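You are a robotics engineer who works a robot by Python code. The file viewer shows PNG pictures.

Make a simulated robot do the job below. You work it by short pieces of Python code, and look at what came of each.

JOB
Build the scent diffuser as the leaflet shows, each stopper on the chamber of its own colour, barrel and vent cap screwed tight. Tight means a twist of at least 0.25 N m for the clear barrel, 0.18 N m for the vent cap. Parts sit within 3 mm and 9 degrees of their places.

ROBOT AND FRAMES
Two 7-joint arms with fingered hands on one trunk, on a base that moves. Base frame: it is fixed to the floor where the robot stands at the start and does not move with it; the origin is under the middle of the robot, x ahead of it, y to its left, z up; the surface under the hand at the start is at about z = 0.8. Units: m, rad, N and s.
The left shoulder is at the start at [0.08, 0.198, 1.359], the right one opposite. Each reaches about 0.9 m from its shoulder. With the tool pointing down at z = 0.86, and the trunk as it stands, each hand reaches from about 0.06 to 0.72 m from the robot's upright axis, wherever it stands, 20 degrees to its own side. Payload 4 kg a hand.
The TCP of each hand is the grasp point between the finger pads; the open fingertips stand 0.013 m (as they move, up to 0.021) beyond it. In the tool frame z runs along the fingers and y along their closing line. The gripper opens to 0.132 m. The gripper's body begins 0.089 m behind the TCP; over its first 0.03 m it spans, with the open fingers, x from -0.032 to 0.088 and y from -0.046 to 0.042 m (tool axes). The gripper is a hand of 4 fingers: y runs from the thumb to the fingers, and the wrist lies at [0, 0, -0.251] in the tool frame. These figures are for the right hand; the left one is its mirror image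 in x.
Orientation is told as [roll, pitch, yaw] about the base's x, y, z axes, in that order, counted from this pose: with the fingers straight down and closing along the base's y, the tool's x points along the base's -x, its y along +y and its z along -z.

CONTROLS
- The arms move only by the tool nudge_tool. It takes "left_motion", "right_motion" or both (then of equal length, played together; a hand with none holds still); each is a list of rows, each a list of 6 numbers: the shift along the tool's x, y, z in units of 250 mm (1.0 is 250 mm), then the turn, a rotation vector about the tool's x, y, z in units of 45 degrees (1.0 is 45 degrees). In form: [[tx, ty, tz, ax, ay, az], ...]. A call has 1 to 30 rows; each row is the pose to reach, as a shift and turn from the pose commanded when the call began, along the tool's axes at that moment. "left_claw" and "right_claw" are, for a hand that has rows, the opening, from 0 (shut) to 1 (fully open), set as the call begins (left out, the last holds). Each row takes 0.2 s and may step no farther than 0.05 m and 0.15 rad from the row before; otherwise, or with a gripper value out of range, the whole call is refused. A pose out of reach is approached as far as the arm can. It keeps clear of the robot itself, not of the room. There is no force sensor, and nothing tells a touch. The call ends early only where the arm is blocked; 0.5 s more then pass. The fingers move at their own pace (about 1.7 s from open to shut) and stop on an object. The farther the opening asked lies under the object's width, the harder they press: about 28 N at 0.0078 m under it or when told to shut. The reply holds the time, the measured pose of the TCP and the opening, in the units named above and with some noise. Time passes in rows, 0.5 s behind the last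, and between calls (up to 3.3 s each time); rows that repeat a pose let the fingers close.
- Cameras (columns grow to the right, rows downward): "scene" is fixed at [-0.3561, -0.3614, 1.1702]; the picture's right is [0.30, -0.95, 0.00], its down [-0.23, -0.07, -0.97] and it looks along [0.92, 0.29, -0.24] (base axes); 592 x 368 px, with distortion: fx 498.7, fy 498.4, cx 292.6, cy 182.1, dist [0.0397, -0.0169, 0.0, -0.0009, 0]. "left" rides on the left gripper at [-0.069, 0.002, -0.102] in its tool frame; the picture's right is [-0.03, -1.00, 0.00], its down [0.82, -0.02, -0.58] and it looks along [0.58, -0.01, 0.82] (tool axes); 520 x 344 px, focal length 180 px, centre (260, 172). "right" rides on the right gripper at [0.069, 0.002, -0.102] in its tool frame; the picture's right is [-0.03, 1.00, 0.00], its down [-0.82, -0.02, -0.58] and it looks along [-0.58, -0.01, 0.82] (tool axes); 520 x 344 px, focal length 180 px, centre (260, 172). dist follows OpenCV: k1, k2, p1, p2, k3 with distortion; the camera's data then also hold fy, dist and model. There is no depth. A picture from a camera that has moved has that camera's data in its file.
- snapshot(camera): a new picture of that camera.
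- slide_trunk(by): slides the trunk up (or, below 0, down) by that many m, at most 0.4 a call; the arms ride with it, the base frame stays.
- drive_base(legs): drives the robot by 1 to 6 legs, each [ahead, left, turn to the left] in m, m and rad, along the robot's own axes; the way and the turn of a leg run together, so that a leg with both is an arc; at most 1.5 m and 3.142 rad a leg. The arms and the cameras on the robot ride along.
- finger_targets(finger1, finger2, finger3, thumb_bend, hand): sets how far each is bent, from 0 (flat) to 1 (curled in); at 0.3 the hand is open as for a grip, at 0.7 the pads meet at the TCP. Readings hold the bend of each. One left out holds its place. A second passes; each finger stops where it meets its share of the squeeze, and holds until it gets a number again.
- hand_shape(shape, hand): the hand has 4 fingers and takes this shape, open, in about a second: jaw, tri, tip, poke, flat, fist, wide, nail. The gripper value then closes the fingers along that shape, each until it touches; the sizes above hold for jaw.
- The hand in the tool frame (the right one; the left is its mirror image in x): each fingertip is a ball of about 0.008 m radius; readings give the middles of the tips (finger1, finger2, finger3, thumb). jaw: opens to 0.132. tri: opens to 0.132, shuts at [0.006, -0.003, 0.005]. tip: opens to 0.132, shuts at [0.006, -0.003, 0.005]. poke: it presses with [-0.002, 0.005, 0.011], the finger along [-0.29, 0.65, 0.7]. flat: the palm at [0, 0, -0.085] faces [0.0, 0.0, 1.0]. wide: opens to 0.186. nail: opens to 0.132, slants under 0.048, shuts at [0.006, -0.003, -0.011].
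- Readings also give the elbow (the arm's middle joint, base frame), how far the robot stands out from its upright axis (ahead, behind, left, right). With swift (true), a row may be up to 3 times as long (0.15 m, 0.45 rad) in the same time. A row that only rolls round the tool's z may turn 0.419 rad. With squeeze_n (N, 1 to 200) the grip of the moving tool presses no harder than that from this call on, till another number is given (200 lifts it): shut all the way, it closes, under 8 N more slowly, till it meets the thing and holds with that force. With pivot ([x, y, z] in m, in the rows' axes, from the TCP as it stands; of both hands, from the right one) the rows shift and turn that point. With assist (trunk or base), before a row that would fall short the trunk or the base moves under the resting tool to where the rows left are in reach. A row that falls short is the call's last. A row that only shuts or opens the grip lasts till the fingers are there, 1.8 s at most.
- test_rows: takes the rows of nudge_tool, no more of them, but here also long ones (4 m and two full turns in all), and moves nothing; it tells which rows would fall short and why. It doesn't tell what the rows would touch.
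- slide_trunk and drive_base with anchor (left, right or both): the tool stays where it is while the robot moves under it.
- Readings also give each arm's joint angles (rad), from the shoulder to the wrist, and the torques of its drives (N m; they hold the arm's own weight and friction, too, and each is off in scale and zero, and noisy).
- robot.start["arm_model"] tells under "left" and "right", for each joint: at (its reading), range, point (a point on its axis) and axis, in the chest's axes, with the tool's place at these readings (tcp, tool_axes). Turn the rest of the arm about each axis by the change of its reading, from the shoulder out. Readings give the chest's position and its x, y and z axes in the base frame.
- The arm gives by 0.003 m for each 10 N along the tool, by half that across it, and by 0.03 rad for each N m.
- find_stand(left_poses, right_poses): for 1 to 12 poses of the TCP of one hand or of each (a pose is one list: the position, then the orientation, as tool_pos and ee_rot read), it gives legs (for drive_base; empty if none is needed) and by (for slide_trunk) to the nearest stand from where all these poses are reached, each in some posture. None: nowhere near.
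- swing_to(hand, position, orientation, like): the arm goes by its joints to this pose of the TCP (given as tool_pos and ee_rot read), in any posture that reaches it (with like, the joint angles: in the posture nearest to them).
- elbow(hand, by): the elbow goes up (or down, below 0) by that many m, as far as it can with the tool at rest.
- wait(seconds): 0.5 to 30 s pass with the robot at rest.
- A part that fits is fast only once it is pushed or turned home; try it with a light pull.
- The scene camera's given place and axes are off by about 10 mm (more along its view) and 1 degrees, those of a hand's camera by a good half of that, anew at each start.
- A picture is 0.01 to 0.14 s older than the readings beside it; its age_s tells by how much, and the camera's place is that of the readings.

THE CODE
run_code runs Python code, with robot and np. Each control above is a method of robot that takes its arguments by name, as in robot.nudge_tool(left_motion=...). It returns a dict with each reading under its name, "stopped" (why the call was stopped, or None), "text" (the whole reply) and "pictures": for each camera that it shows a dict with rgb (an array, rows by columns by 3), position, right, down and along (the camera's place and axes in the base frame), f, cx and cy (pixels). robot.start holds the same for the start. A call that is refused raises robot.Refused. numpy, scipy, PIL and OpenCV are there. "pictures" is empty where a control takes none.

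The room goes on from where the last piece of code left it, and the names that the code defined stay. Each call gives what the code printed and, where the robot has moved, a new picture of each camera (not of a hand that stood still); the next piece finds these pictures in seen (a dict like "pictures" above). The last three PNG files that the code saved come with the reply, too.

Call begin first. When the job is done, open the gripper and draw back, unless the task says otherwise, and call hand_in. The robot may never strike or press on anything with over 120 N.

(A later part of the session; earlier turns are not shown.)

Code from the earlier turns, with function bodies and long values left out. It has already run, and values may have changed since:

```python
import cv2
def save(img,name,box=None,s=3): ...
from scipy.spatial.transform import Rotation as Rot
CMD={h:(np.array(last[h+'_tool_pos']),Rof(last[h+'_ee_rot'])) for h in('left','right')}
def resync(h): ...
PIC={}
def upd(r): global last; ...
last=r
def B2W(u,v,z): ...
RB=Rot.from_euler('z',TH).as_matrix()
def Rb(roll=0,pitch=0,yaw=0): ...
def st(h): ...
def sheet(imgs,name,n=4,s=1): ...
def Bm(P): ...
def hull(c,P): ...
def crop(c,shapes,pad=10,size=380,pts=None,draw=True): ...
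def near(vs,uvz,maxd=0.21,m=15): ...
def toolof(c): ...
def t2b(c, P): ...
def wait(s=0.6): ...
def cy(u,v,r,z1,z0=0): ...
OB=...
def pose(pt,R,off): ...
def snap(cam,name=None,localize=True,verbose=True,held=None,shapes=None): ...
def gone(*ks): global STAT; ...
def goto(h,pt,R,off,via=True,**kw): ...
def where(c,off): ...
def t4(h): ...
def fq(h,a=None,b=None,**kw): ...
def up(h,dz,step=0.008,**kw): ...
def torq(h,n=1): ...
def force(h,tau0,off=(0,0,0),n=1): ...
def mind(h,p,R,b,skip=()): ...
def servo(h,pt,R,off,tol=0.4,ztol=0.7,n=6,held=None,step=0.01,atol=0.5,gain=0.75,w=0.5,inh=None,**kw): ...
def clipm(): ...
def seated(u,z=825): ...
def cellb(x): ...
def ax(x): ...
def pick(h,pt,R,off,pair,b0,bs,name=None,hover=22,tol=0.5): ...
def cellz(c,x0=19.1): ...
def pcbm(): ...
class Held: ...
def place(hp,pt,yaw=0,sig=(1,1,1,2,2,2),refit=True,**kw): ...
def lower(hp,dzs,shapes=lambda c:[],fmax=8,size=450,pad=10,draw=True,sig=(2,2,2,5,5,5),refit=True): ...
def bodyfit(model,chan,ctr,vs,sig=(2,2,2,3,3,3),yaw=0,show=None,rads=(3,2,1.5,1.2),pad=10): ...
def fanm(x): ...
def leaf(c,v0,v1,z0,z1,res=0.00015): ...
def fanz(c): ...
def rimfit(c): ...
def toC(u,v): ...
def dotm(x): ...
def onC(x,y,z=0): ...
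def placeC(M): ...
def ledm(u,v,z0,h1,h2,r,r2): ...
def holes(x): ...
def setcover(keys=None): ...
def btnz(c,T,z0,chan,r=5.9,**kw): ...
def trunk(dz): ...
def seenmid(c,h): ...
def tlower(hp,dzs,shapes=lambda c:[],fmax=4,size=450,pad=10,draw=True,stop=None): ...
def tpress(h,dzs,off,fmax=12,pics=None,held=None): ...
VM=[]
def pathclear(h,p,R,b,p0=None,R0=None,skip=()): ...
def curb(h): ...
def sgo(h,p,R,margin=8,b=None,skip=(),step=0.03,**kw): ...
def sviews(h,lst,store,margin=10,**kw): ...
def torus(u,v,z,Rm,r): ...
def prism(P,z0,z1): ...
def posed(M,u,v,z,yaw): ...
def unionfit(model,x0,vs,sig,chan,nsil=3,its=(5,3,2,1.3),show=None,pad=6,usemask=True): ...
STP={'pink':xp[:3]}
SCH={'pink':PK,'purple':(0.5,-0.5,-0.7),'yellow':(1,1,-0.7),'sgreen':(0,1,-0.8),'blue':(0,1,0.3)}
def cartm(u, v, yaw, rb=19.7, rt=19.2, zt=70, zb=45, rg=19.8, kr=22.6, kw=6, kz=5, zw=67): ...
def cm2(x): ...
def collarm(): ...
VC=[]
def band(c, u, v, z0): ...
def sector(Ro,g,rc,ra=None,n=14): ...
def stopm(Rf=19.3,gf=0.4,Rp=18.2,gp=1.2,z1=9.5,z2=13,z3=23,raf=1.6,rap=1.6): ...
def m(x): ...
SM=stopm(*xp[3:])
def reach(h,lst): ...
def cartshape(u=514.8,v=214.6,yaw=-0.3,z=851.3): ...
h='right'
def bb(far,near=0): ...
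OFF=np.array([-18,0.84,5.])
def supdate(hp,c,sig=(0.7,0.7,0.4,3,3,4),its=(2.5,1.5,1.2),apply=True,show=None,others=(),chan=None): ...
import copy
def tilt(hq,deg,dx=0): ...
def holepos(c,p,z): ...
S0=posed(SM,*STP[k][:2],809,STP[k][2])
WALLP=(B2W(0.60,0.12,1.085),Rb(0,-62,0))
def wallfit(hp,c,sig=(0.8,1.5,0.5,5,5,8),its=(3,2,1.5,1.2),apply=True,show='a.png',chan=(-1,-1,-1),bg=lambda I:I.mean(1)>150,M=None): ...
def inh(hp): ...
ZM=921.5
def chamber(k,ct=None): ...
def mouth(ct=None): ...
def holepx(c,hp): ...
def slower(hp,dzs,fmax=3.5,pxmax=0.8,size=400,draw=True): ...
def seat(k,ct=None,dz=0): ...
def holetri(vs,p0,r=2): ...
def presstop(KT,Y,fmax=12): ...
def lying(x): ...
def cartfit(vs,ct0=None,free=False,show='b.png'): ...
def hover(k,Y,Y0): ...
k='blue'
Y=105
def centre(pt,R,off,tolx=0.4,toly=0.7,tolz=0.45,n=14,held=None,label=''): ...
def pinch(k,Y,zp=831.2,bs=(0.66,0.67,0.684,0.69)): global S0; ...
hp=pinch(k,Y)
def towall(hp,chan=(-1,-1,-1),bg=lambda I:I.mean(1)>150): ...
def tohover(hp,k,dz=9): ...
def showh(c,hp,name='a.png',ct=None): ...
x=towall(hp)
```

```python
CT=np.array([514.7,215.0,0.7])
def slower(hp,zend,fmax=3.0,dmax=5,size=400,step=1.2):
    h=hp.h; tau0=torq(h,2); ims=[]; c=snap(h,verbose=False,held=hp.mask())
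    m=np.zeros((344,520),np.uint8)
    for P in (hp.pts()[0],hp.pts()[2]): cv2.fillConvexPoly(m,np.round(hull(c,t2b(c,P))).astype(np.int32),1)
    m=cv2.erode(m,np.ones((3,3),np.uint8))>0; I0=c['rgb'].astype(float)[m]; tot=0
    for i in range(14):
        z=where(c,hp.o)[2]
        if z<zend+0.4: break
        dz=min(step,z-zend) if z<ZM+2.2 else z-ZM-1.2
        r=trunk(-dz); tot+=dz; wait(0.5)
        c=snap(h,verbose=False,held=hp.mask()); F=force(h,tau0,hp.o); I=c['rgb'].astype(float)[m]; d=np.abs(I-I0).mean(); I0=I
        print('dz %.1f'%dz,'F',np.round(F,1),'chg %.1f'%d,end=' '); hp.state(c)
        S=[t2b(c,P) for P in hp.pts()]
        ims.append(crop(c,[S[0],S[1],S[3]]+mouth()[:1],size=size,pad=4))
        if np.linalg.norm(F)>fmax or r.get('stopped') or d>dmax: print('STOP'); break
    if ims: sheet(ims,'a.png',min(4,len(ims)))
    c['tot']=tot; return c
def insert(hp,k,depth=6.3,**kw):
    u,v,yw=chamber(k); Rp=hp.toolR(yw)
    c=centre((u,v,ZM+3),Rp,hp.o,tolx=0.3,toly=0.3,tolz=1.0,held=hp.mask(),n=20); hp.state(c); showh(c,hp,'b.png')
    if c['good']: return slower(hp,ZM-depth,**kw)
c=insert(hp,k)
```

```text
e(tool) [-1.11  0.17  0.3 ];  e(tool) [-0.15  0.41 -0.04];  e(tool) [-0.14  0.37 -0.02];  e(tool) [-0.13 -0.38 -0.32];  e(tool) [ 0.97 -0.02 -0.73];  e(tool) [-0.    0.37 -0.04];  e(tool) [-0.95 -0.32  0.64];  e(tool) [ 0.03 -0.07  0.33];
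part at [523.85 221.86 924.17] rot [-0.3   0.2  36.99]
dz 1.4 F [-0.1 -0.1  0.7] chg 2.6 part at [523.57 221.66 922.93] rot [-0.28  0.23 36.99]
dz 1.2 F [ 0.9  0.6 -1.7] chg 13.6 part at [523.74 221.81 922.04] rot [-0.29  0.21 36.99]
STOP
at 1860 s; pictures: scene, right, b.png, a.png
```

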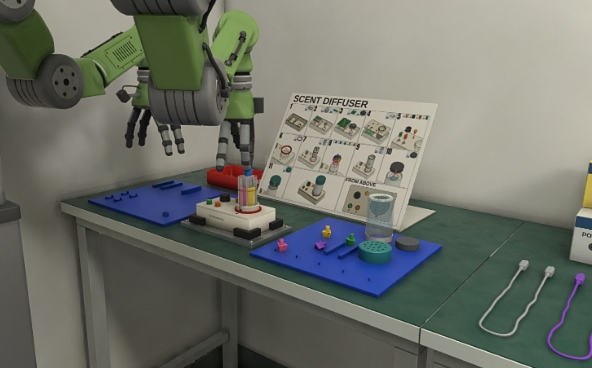

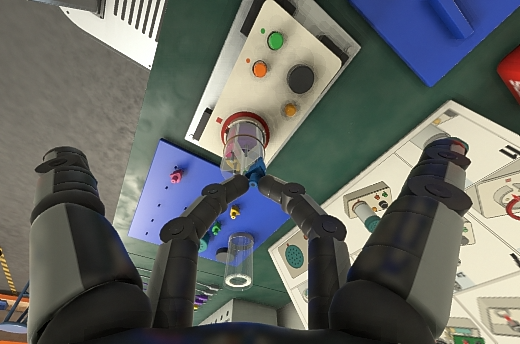

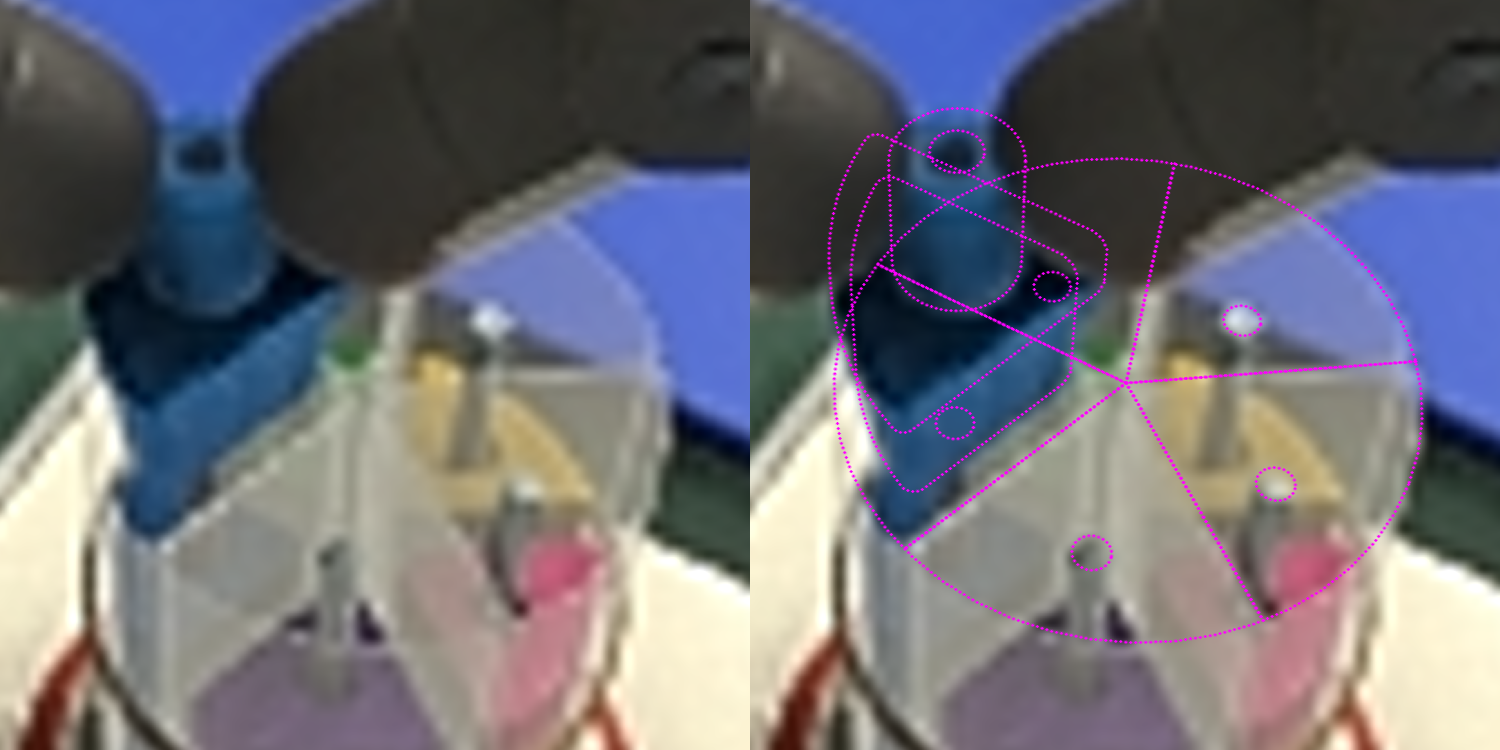

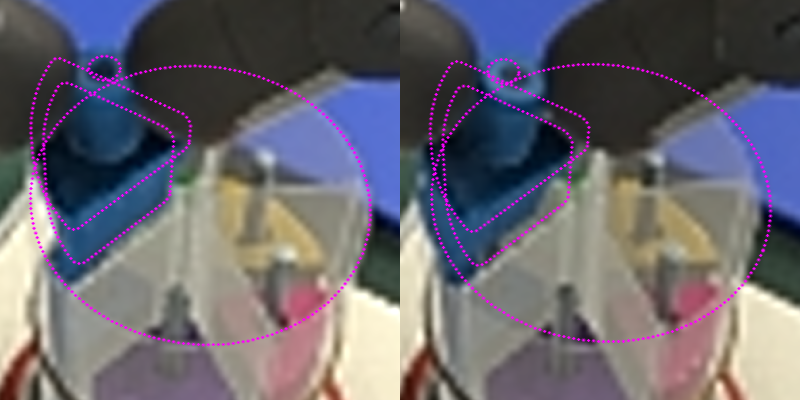

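```python
c1=c
c=snap(h,held=hp.mask()); t4(h); hp.state(c); showh(c1,hp,'b.png'); showh(c,hp,'a.png')
```

```text
loc right pts 59 / 82 edges 656 / 693 shift [-0.5  0.3  0.4] [0.3 0.3 0.5]
    [0.0, 0.69, 0.67, 0.16] [[18.6, 105.5, -13.9], [-18.4, 10.4, 4.6], [-17.9, -12.2, 7.6], [18.5, -104.4, -13.9]] gaps near 193.9 far 6.8
part at [523.73 221.81 922.05] rot [-0.29  0.21 36.99]
at 1860 s; pictures: b.png, a.png
```

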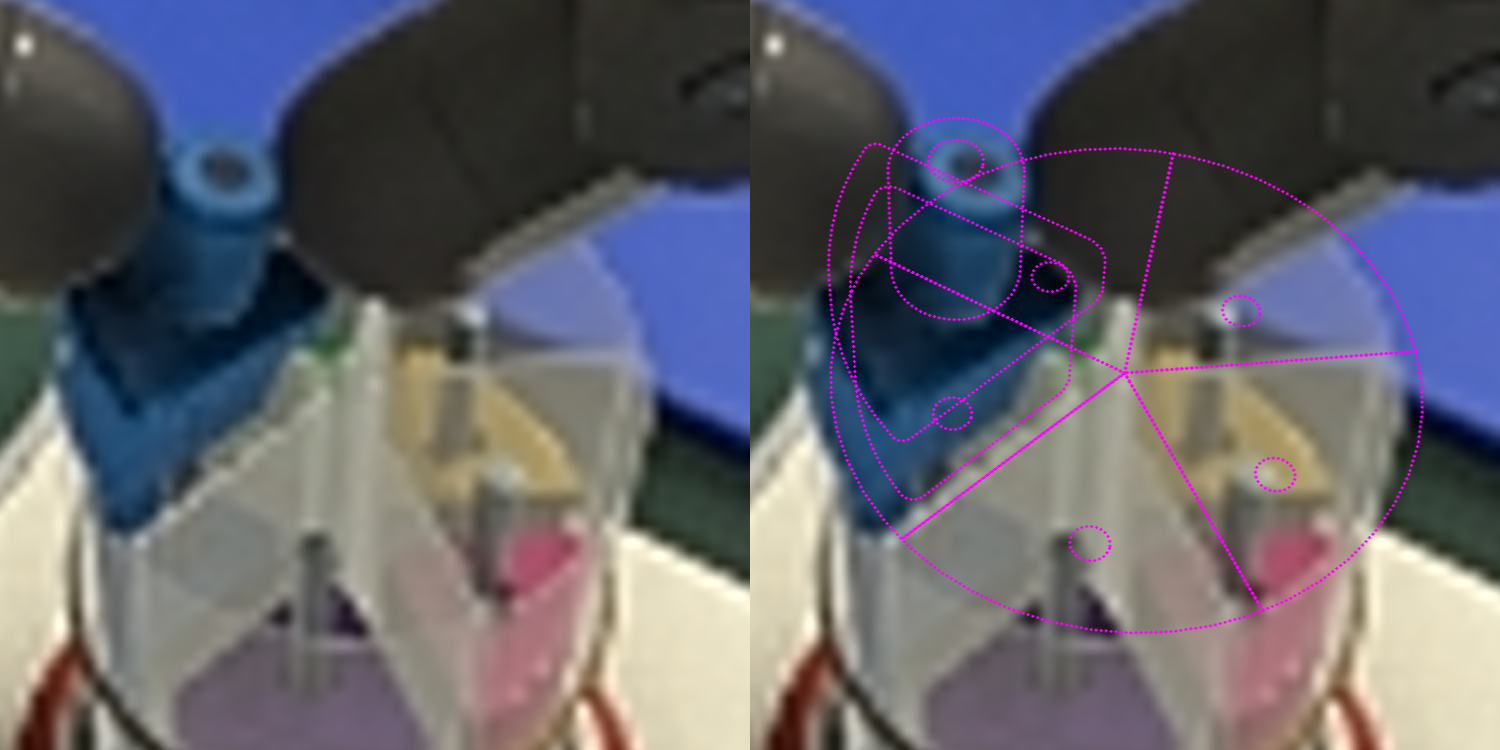

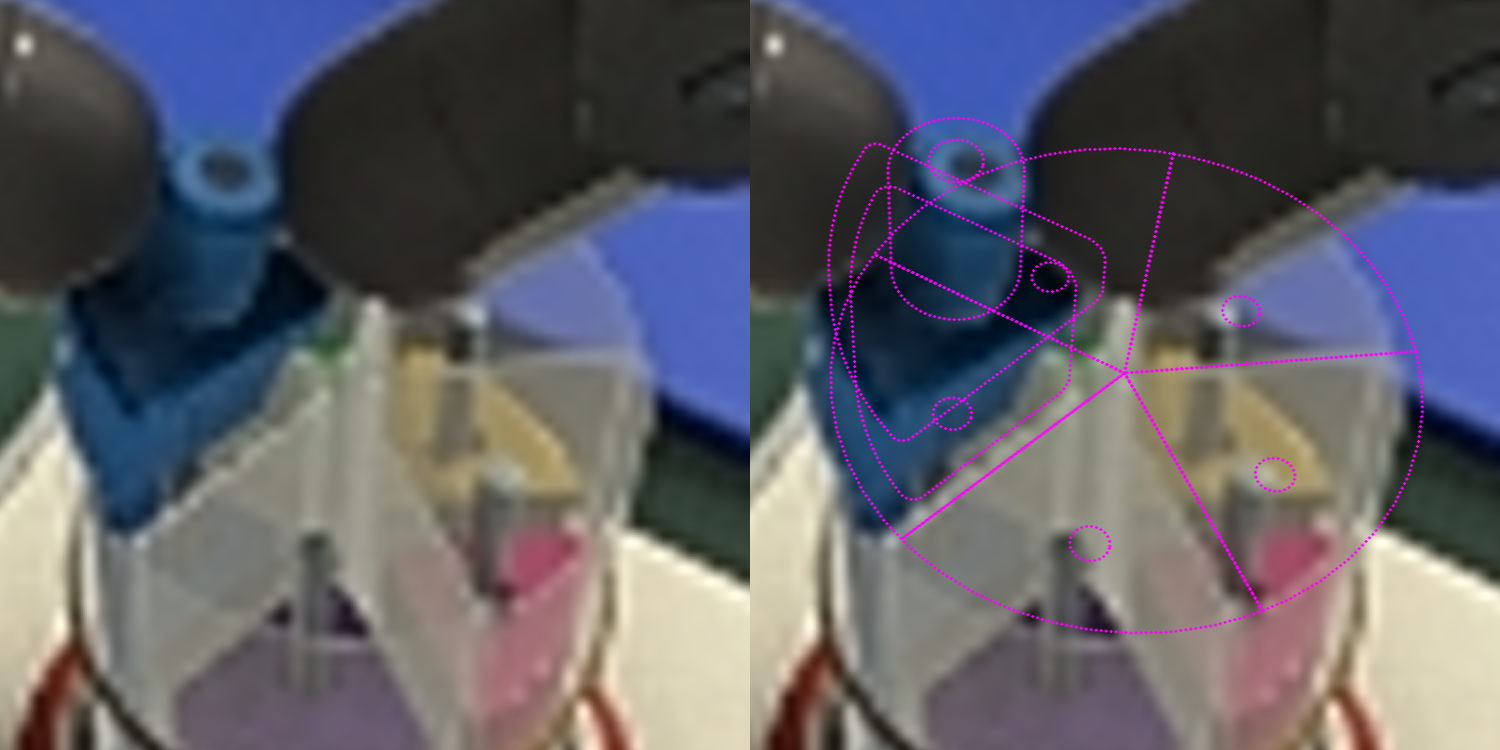

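```python
ct=cartfit([c],ct0=CT+[1.2,0.9,0],show=None)
h2=copy.deepcopy(hp)
Q=Rot.from_euler('x',-8,degrees=True).as_matrix(); top_=h2.o+h2.R@[0,0,22.8]; h2.o=Q@(h2.o-top_)+top_+[0.4,-1.2,0.5]; h2.R=Q@h2.R
x=supdate(h2,c,sig=(1,1,0.8,4,4,4),chan=[(-1,0,0.6),(-1,0,0.6),(-1,0,0.6),(-1,-1,-1)]); inh(h2); h2.state(c); print(chamber(k,ct[:3]))
showh(c,h2,'a.png',ct[:3])
s=snap('scene'); save(s['rgb'],'b.png',(215,145,285,215),12)
```

```text
cart [515.79 215.47   0.94 917.98  11.6 ] n 1 med 0.0
fit [ 1.42 -0.1  -0.77  1.48 -4.08  1.26] n 44 med 0.19
foot [-17.34   3.51  28.05] knob top [-18.21  -0.7    5.66] rot(level tool) [10.64  2.18 94.49]
part at [526.44 224.06 921.17] rot [  0.5  -11.85  38.41]
(np.float64(524.9853118342928), np.float64(222.38036745268806), np.float64(36.93666531533952))
at 1860 s; pictures: a.png, b.png
```

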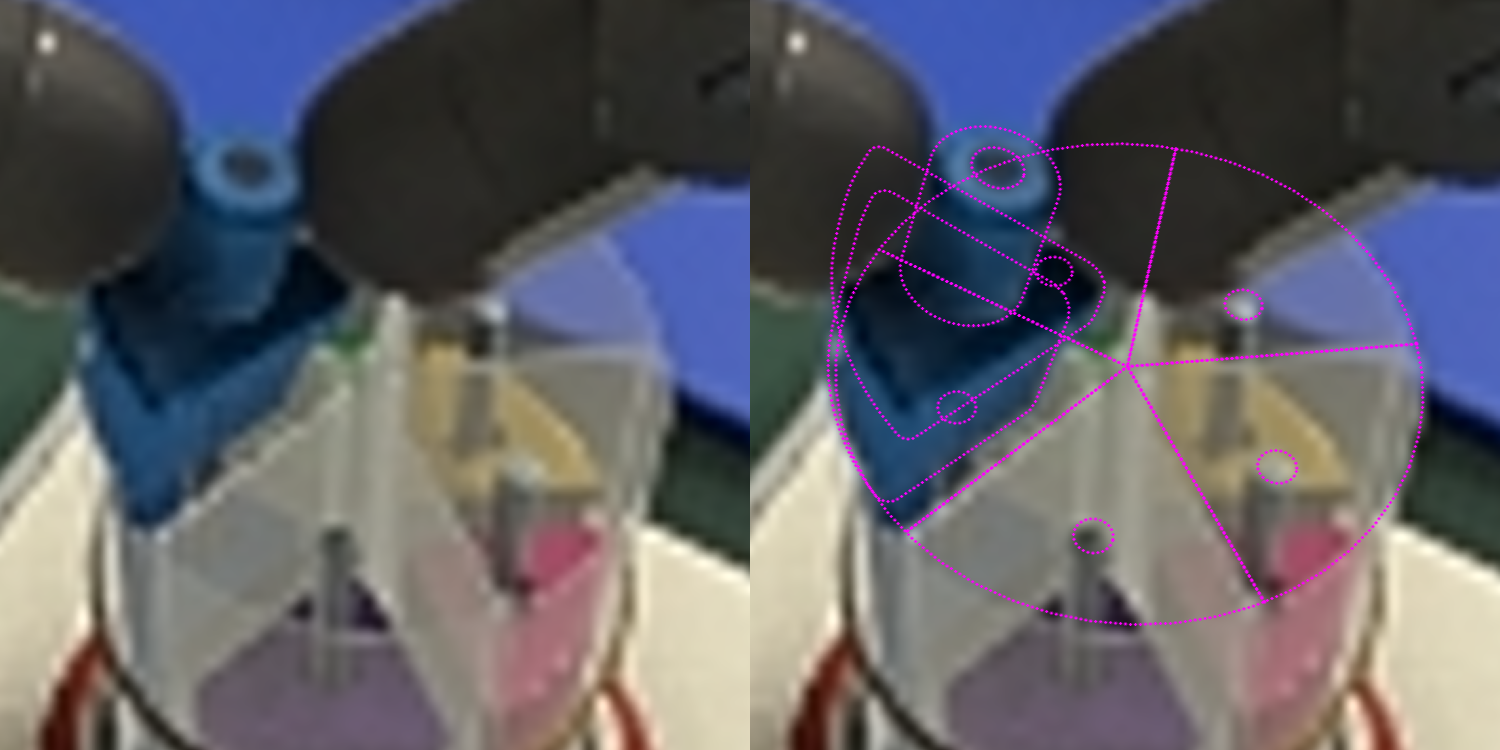

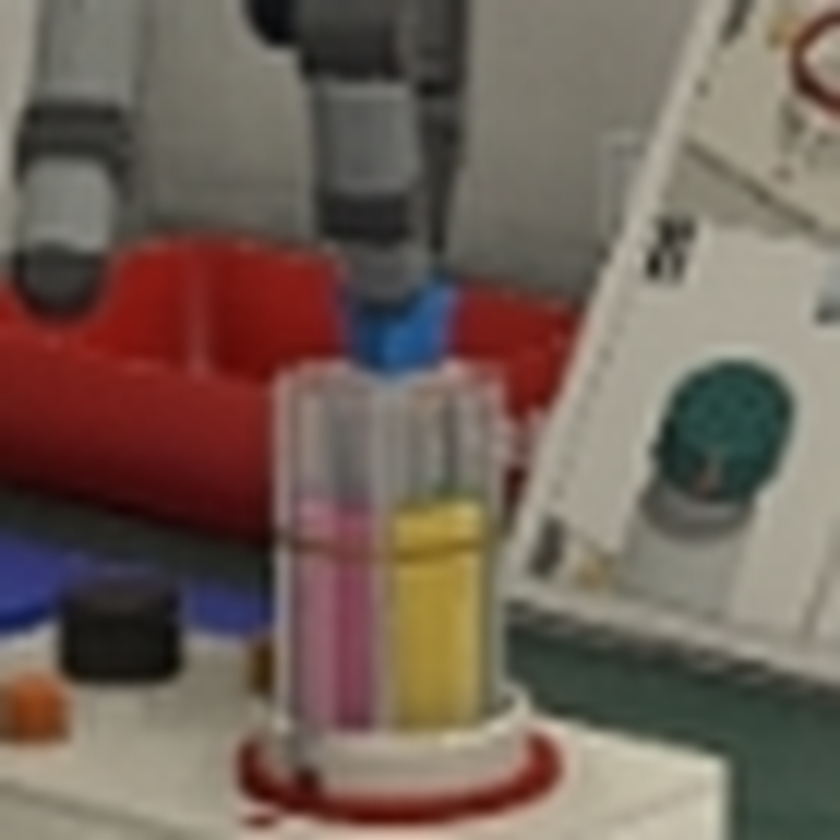

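```python
trunk(3); wait(0.8); c=snap(h,held=h2.mask()); t4(h)
BCH=[(-1,0,0.6),(-1,0,0.6),(-1,0,0.6),(-1,-1,-1)]
h3=copy.deepcopy(h2); x=supdate(h3,c,sig=(1,1.5,0.8,6,6,4),its=(3,2.5,1.5,1.2),chan=BCH); inh(h3); h3.state(c)
ct=cartfit([c],show=None); print(chamber(k,ct[:3]))
showh(c,h3,'a.png',ct[:3])
```

```text
loc right pts 61 / 81 edges 651 / 701 shift [-0.3 -0.1 -0. ] [0.5 0.1 0.4]
    [0.0, 0.7, 0.67, 0.16] [[18.6, 105.5, -13.9], [-18.4, 8.9, 3.7], [-17.9, -12.2, 7.6], [18.5, -104.4, -13.9]] gaps near 193.9 far 5.5
fit [ 1.77 -1.34 -0.97 -1.67 -6.62 -2.5 ] n 52 med 0.19
foot [-18.5    5.53  28.7 ] knob top [-18.84  -1.26   6.94] rot(level tool) [17.34  0.87 91.81]
part at [528.88 224.49 922.9 ] rot [ -0.53 -18.47  35.84]
cart [514.59 215.33   1.76 917.98  11.6 ] n 2 med 0.02
(np.float64(523.6821538950522), np.float64(222.36932291049945), np.float64(37.76299985133147))
at 1861 s; pictures: scene, a.png
```

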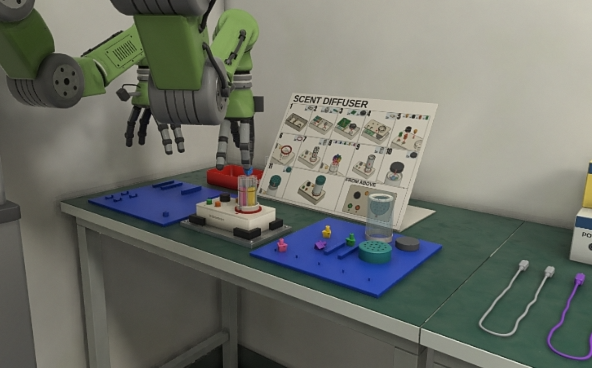

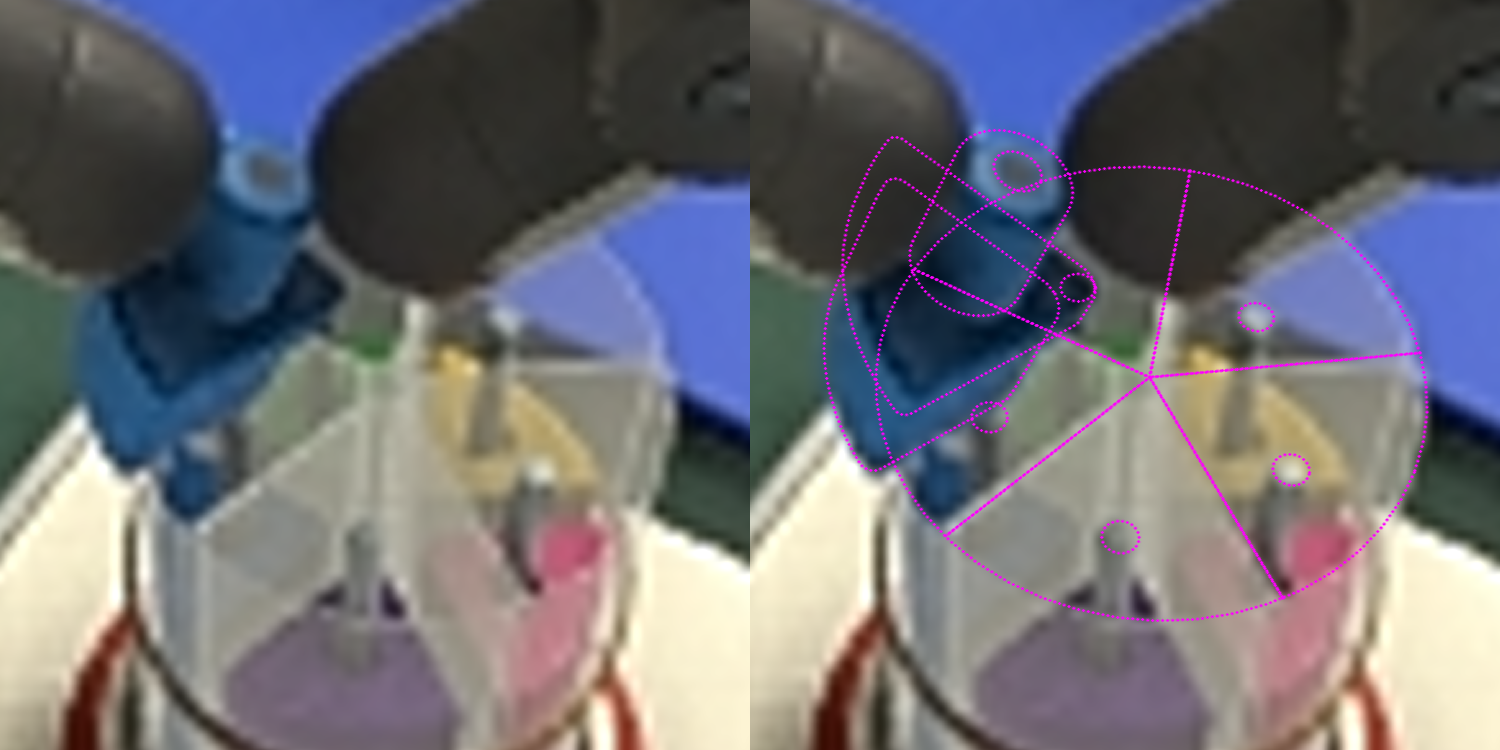

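```python
hp=h3; CT=np.array([514.6,215.2,1.2])
u,v,yw=chamber(k); Rp=hp.toolR(yw)
print(reach(h,[pose((u,v,925),Rp,hp.o),pose((u,v,912),Rp,hp.o)]))
print(mind(h,*pose((u,v,915),Rp,hp.o),curb(h)))
print([j['range'] for j in robot.start['arm_model']['right']['joints']] if 'joints' in robot.start['arm_model']['right'] else robot.start['arm_model']['right'])
st(h)
```

```text
every row is in reach
right fingertips at the last pose, as now bent (base frame): [[0.661, 0.106, 0.923], [0.578, 0.044, 0.935], [0.558, 0.038, 0.938], [0.469, 0.05, 0.985]]
(5.5, 'cart', 'f2nail')
{'at': [0.58469, -0.35081, 1.46485, 0.93811, 1.8792, 2.82569, -0.27629], 'range': [[-1.8675, 1.8675], [-1.15192, 2.16421], [-0.45379, 1.65806], [0.03491, 2.56563], [-2.86234, 2.86234], [-2.86234, 2.86234], [-3.00197, 3.00197]], 'point': [[0.0779, -0.1978, 0.1003], [0.078, -0.1978, 0.0002], [0.0301, -0.1659, -0.1576], [0.1691, -0.2579, -0.1991], [0.2552, -0.3149, -0.1857], [0.4084, -0.4164, -0.0895], [0.4085, -0.4164, -0.1595]], 'axis': [[0.0014, 0.0002, -1.0], [-0.5519, -0.8339, -0.001], [-0.5519, -0.8339, -0.001], [-0.5519, -0.8339, -0.001], [0.7384, -0.4893, 0.464], [0.834, -0.2363, -0.4986], [0.0019, 0.0001, -1.0]], 'slides': [False, False, False, False, False, False, False], 'tcp': [0.4089, -0.4164, -0.3408], 'tool_axes': [[-1.0, 0.0, -0.0019], [0.0, 1.0, 0.0001], [0.0019, 0.0001, -1.0]]}
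right uvz [0.514  0.2366 0.9505] rpy [  1.1  -0.8 -56.3] w 0.1942 err mm [ 0.5  0.2 -1. ] deg [-0.4 -0.   0.3] q [-0.55  0.13  0.24  1.6   2.11  2.55  2.06]
at 1861 s; pictures: scene
```

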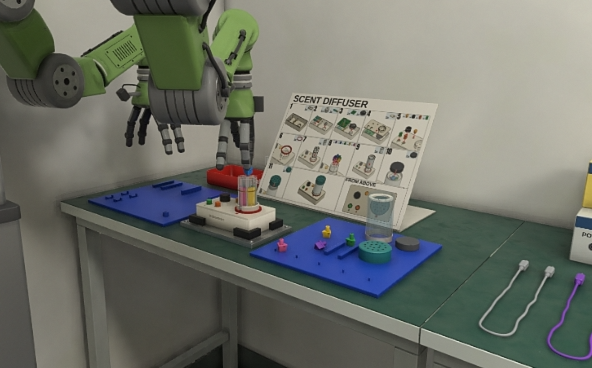

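```python
trunk(5)
goto(h,(u,v,929),Rp,hp.o,step=0.003,astep=0.03); wait(0.6); st(h)
c=snap(h,held=hp.mask()); t4(h)
h3=copy.deepcopy(hp); x=supdate(h3,c,sig=(1,1.5,0.8,6,6,4),its=(3,2.5,1.5,1.2),chan=BCH); inh(h3); h3.state(c)
ct=cartfit([c],show=None); print(chamber(k,ct[:3]))
showh(c,h3,'a.png')
```

```text
right uvz [0.5149 0.2398 0.9566] rpy [-17.4  -1.  -54.6] w 0.1942 err mm [-0.6  0.3 -1.2] deg [-0.1 -0.  -0. ] q [-0.57  0.25  0.55  0.96  1.85  2.82  1.82]
loc right pts 9 / 13 edges 680 / 690 shift [0.4 0.  0. ] [-0.6  0.1 -0. ]
    [0.0, 0.7, 0.67, 0.16] [[18.6, 105.5, -13.9], [-18.4, 8.9, 3.7], [-17.9, -12.2, 7.6], [18.5, -104.4, -13.9]] gaps near 193.9 far 5.5
fit [ 0.73  0.38 -0.05  1.04 -2.21  1.72] n 47 med 0.15
foot [-18.09   6.23  28.52] knob top [-18.89  -1.38   7.05] rot(level tool) [19.5   2.01 93.47]
part at [523.04 222.81 927.56] rot [ 0.87 -2.18 38.9 ]
cart [514.53 214.99   1.05 917.98  11.6 ] n 4 med 0.13
(np.float64(523.7114263410551), np.float64(221.91734479936946), np.float64(37.050942175978015))
at 1865 s; pictures: scene, right, left, a.png
```

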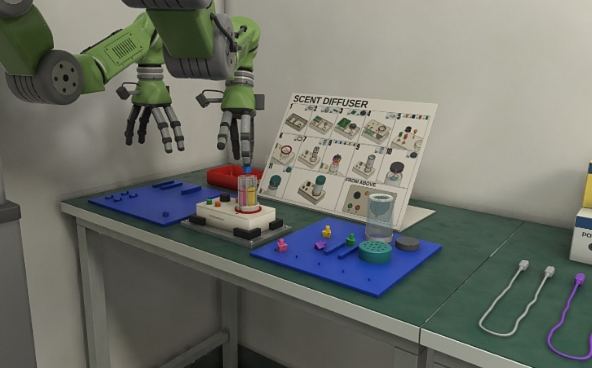

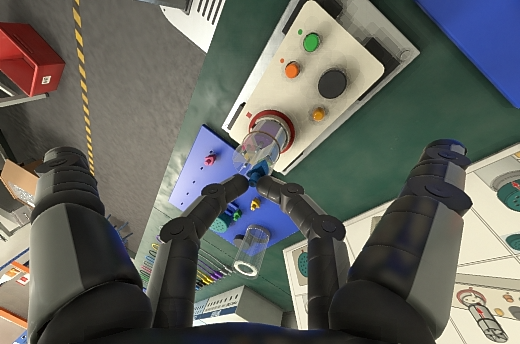

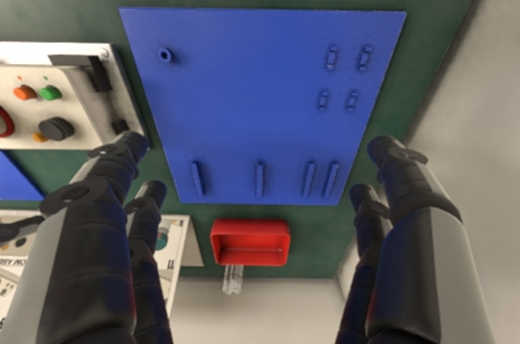

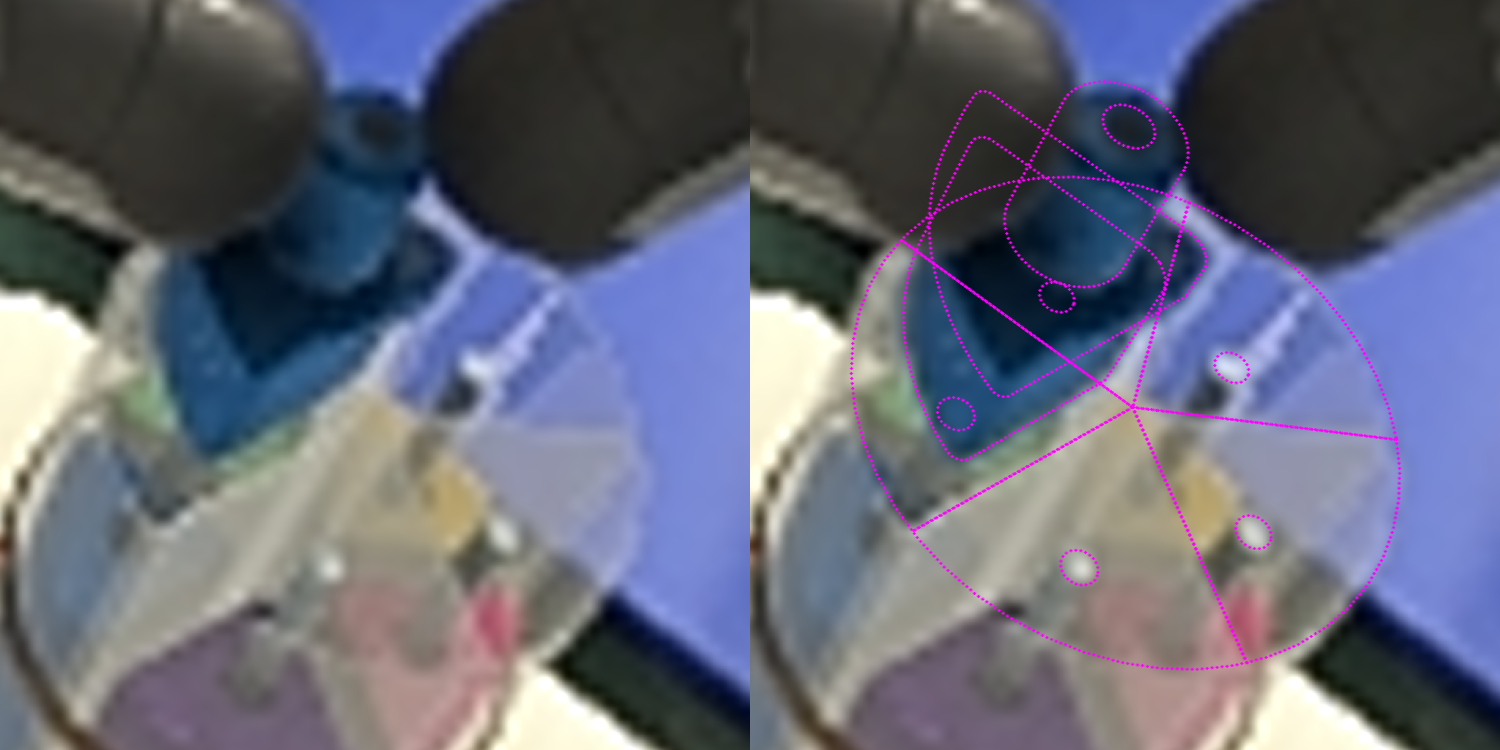

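```python
hp=h3; hp.o=hp.o+[0.6,0,-0.9]; CT=np.array([514.6,215.05,1.0])
c=insert(hp,k,dmax=7)
```

```text
e(tool) [ 0.32 -0.08  0.48];  e(tool) [ 0.25 -0.25  0.45];
part at [523.33 221.95 924.15] rot [ 0.14 -0.05 37.15]
dz 1.5 F [-0.2  0.   1. ] chg 1.8 part at [523.75 221.56 922.06] rot [ 0.17 -0.07 37.15]
dz 1.2 F [ 0.5  0.3 -0.4] chg 3.3 part at [523.5  222.02 920.53] rot [ 0.11 -0.04 37.14]
dz 1.2 F [-0.   0.   0.2] chg 2.8 part at [523.21 221.86 919.92] rot [ 0.14 -0.01 37.18]
dz 1.2 F [-0.2 -0.1  0. ] chg 2.0 part at [523.6  222.39 918.6 ] rot [ 0.08 -0.05 37.18]
dz 1.2 F [ 0.3  0.2 -0.4] chg 6.1 part at [523.25 221.99 917.6 ] rot [ 0.06 -0.01 37.14]
dz 1.2 F [ 0.1  0.2 -0.3] chg 6.7 part at [523.71 221.55 916.04] rot [ 0.17 -0.06 37.17]
dz 0.8 F [ 0.1 -0.  -0.4] chg 2.7 part at [523.95 222.13 915.44] rot [ 0.08 -0.03 37.15]
at 1877 s; pictures: scene, right, left, b.png, a.png
```

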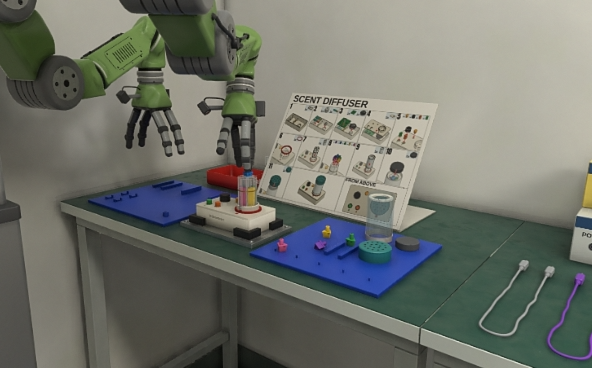

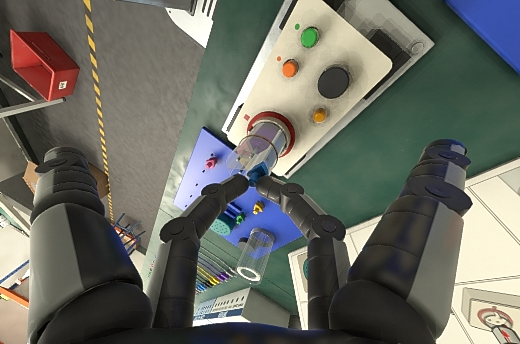

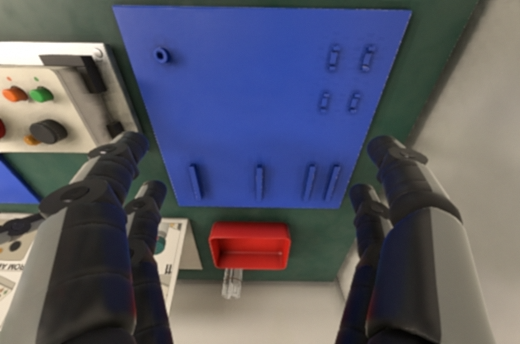

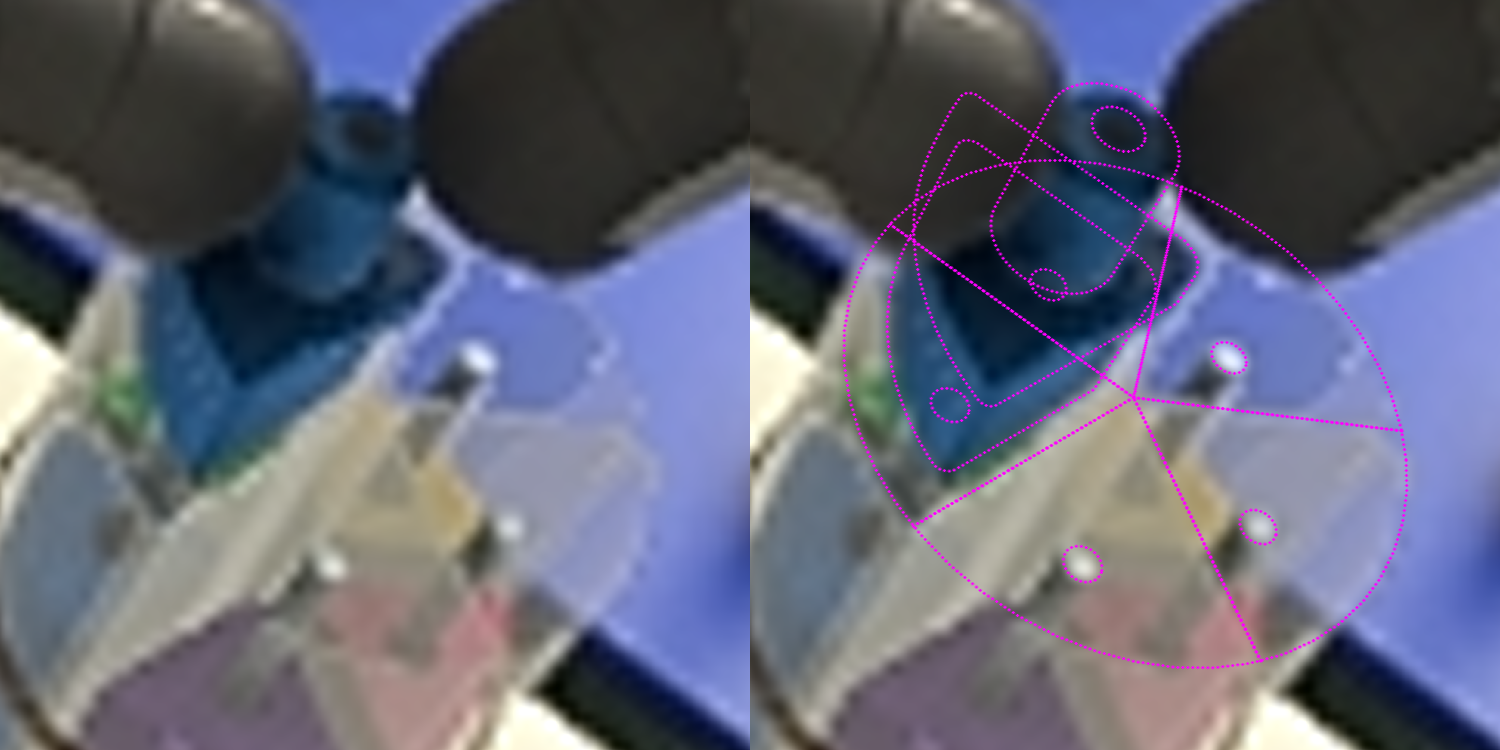

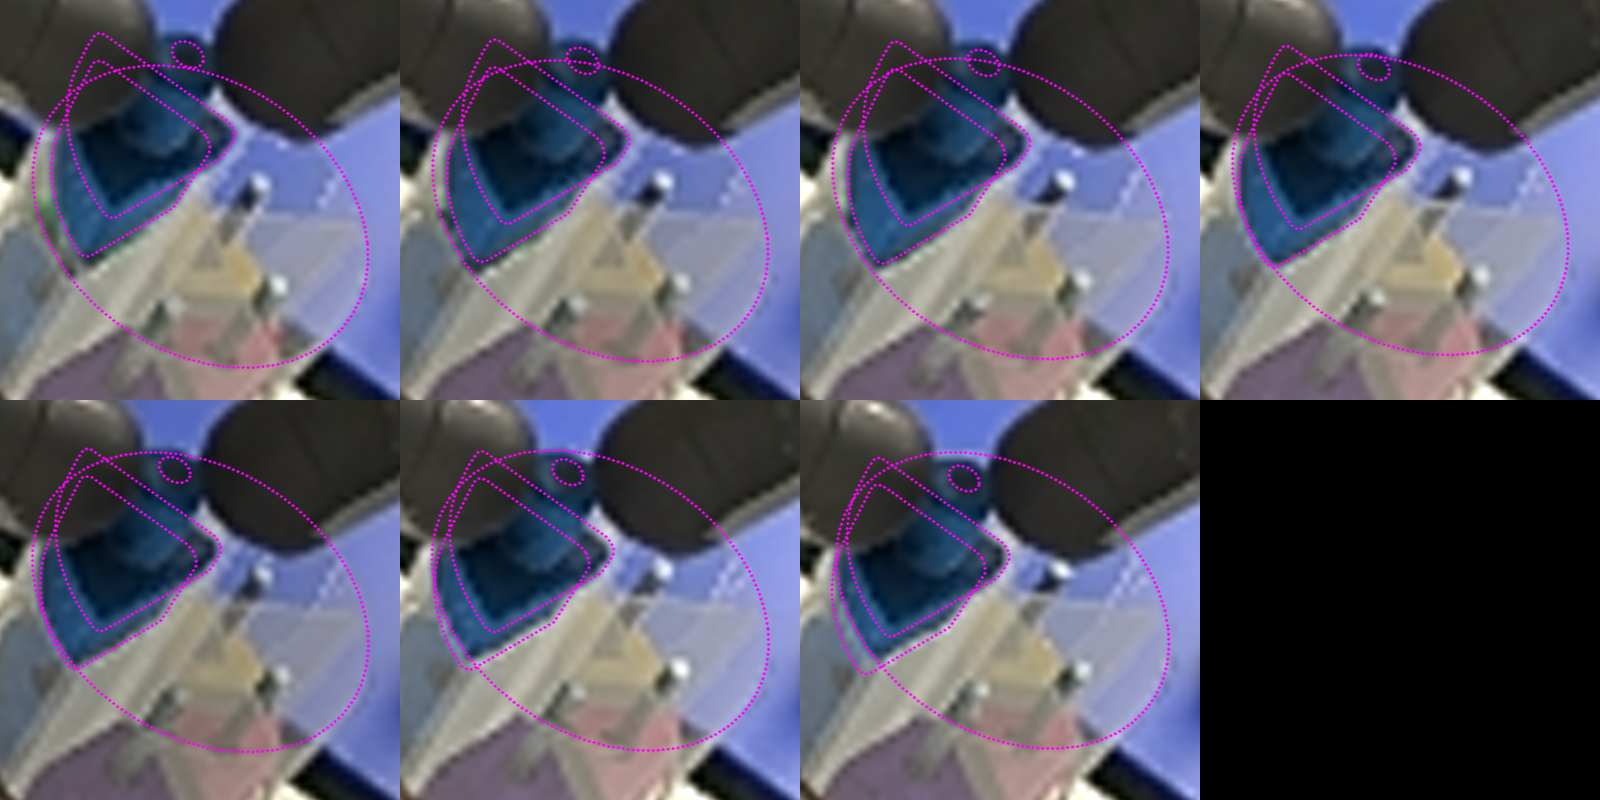

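```python
fq(h,b=0.655); wait(0.5); c=snap(h); ims=[crop(c,seat(k)+mouth()[:1],size=500,pad=6)]
trunk(c_tot:=min(25,0+22)); up(h,15,step=0.01)
FILLED=['blue']; OB['bluein']=cy(*chamber('blue')[:2],4,935.5)
VS=[]
sviews(h,[((0.505,0.215,0.995),(0,0,-40)),((0.52,0.215,0.985),(0,0,0)),((0.515,0.225,0.985),(0,0,60)),((0.50,0.215,0.985),(0,-20,0))],VS,verbose=False)
ct=cartfit(VS[:3],show=None); CT=ct[:3]
u,v,yw=chamber(k); KT=holetri(VS,(u,v,935.3)); print(KT,u,v)
x=unionfit(lambda x:posed(SM,*x),[u,v,912,yw],VS,[1,1,2,3],BCH)
sheet(ims+[crop(c,posed(SM,*x)+mouth()[:1],size=500,pad=6) for c in VS],'a.png',3); st(h); print(last['chest position'] if 'chest position' in last else [kk for kk in last])
```

```text
[0.0, 0.65, 0.65, 0.16] [[18.6, 105.5, -13.9], [-18.0, 16.4, 4.9], [-18.0, -16.9, 5.9], [18.5, -104.4, -13.9]] gaps near 193.9 far 17.3
loc right pts 8 / 11 edges 709 / 732 shift [-0.5  1.   0.4] [ 0.3 -0.7  0.2]
cart [514.19 214.78  -0.   917.98  11.6 ] n 12 med 0.61
[523.9305 222.5114 935.7034] 523.4904251593734 221.53808060386808
fit [524.13 222.62 912.63  38.19] n 185 med 0.25
right uvz [0.5005 0.2141 0.9713] rpy [ -0.1 -19.7   0.2] w 0.1942 err mm [  0.5  -0.9 -13.7] deg [-0.1  0.3  0.2] q [-0.64 -0.5   0.92  1.47  2.3   1.96  1.52]
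[0.1442, 0.1862, 1.4333]
at 1890 s; pictures: scene, right, left, a.png
```

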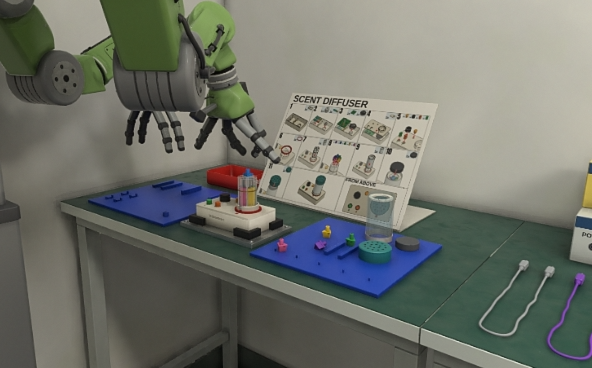

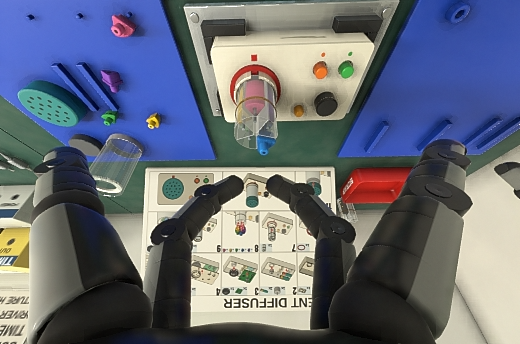

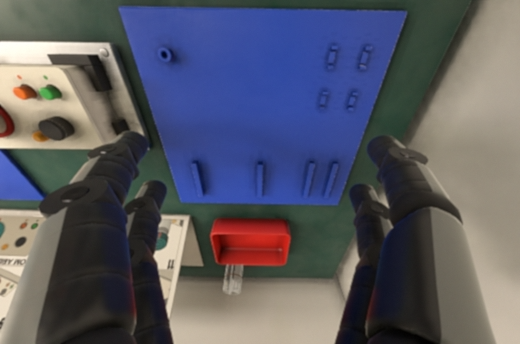

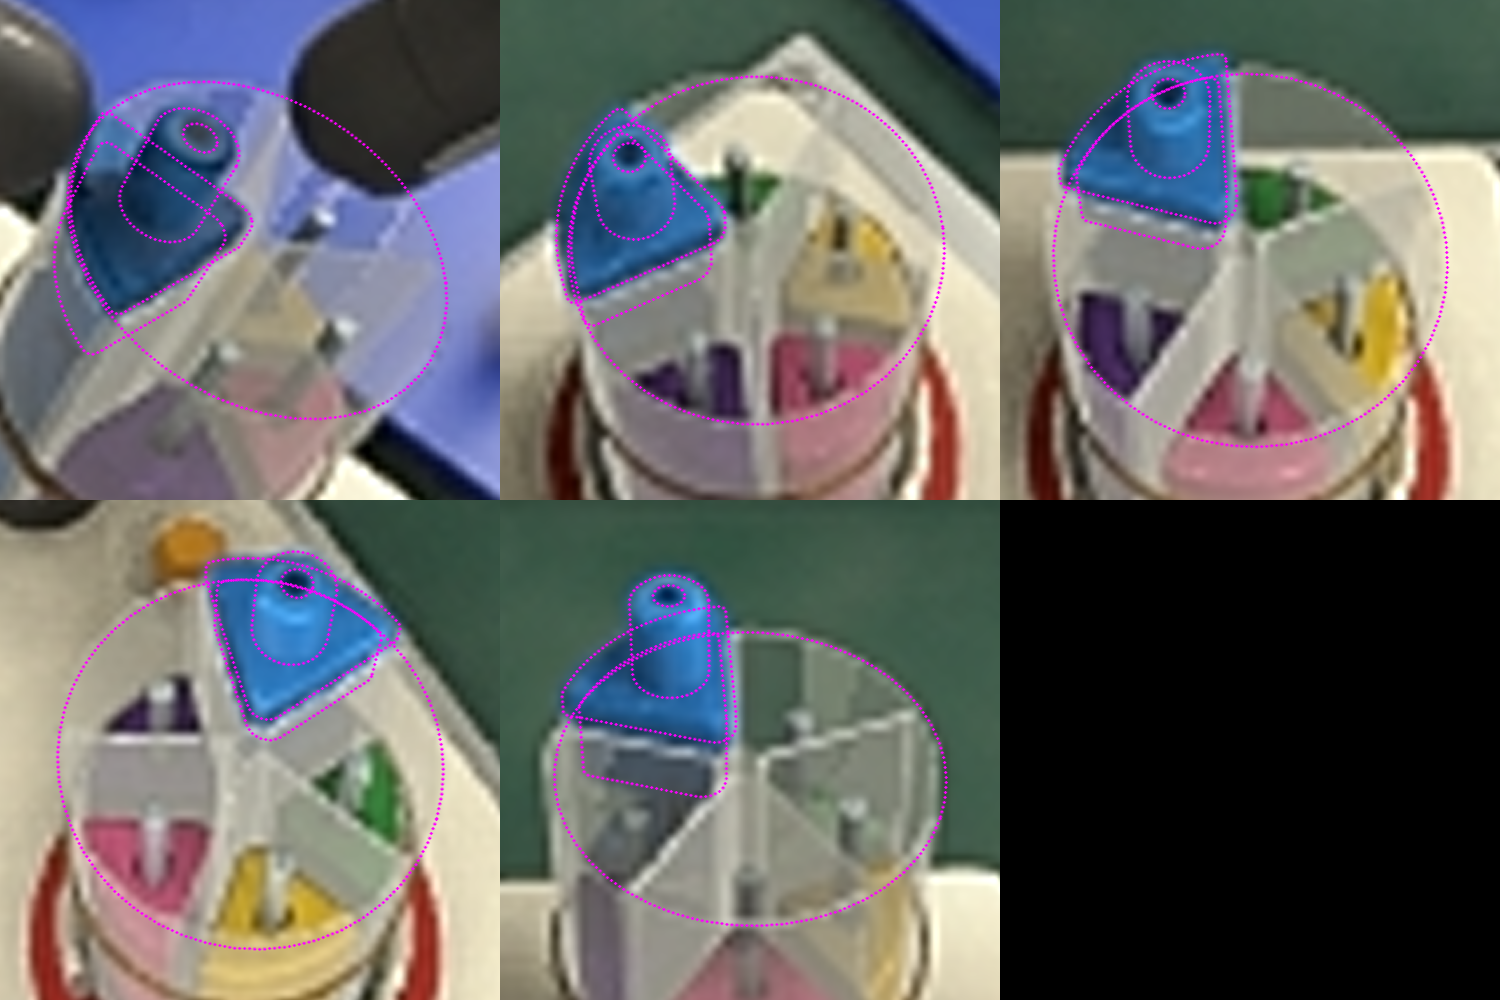

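```python
def trunk(dz):
    z0=last['chest position'][2]
    r=upd(robot.slide_trunk(by=dz*1e-3)); got=(last['chest position'][2]-z0)*1e3
    if abs(got-dz)>2.5: print('TRUNK short',round(got,1),'of',dz); dz=got
    for hh_ in ('left','right'): CMD[hh_]=(CMD[hh_][0]+[0,0,dz*1e-3],CMD[hh_][1])
    return r
resync('right'); resync('left'); st('right'); st('left')
fq(h,a=0,b=0.3)
c7=VC[7]; p7,R7=toolof(c7); print(Bm(p7),np.round(np.degrees(Rot.from_matrix(R7@Rb(0,0,0).T).as_rotvec()),1))
pp=p7+[0,0,0.018]; print(mind(h,pp,R7,curb(h)))
r=sgo(h,pp,R7,margin=10); wait(0.6); c=snap(h); print(Bm(c['position'])); PIC['side_blue']=c
sheet([crop(c,posed(SM,*x)+mouth()[:1],size=750,pad=4,draw=d) for d in (False,True)],'a.png',2)
```

```text
right uvz [0.5005 0.2141 0.9713] rpy [ -0.1 -19.7   0.2] w 0.1942 err mm [0. 0. 0.] deg [0. 0. 0.] q [-0.64 -0.5   0.92  1.47  2.3   1.96  1.52]
left uvz [0.5189 0.5201 0.9562] rpy [   0.1   -0.1 -179.8] w 0.1339 err mm [0. 0. 0.] deg [0. 0. 0.] q [ 0.28 -0.07  0.42  1.62  2.07  2.61  0.23]
    [0.0, 0.49, 0.5, 0.18] [[18.6, 105.5, -13.9], [-18.2, 41.3, 8.4], [-18.2, -41.1, 9.3], [18.1, -102.5, -11.8]] gaps near 192.0 far 66.4
[508.0436 218.1921 893.5017] [-16.5 -47.2   0.1]
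(10.5, 'cart', 'f3d')
loc right pts 215 / 262 edges 475 / 492 shift [ 0.6 -0.9 -1.2] [-1.6  1.8 -1. ]
[386.0615 224.6904 921.3648]
at 1893 s; pictures: scene, right, a.png
```

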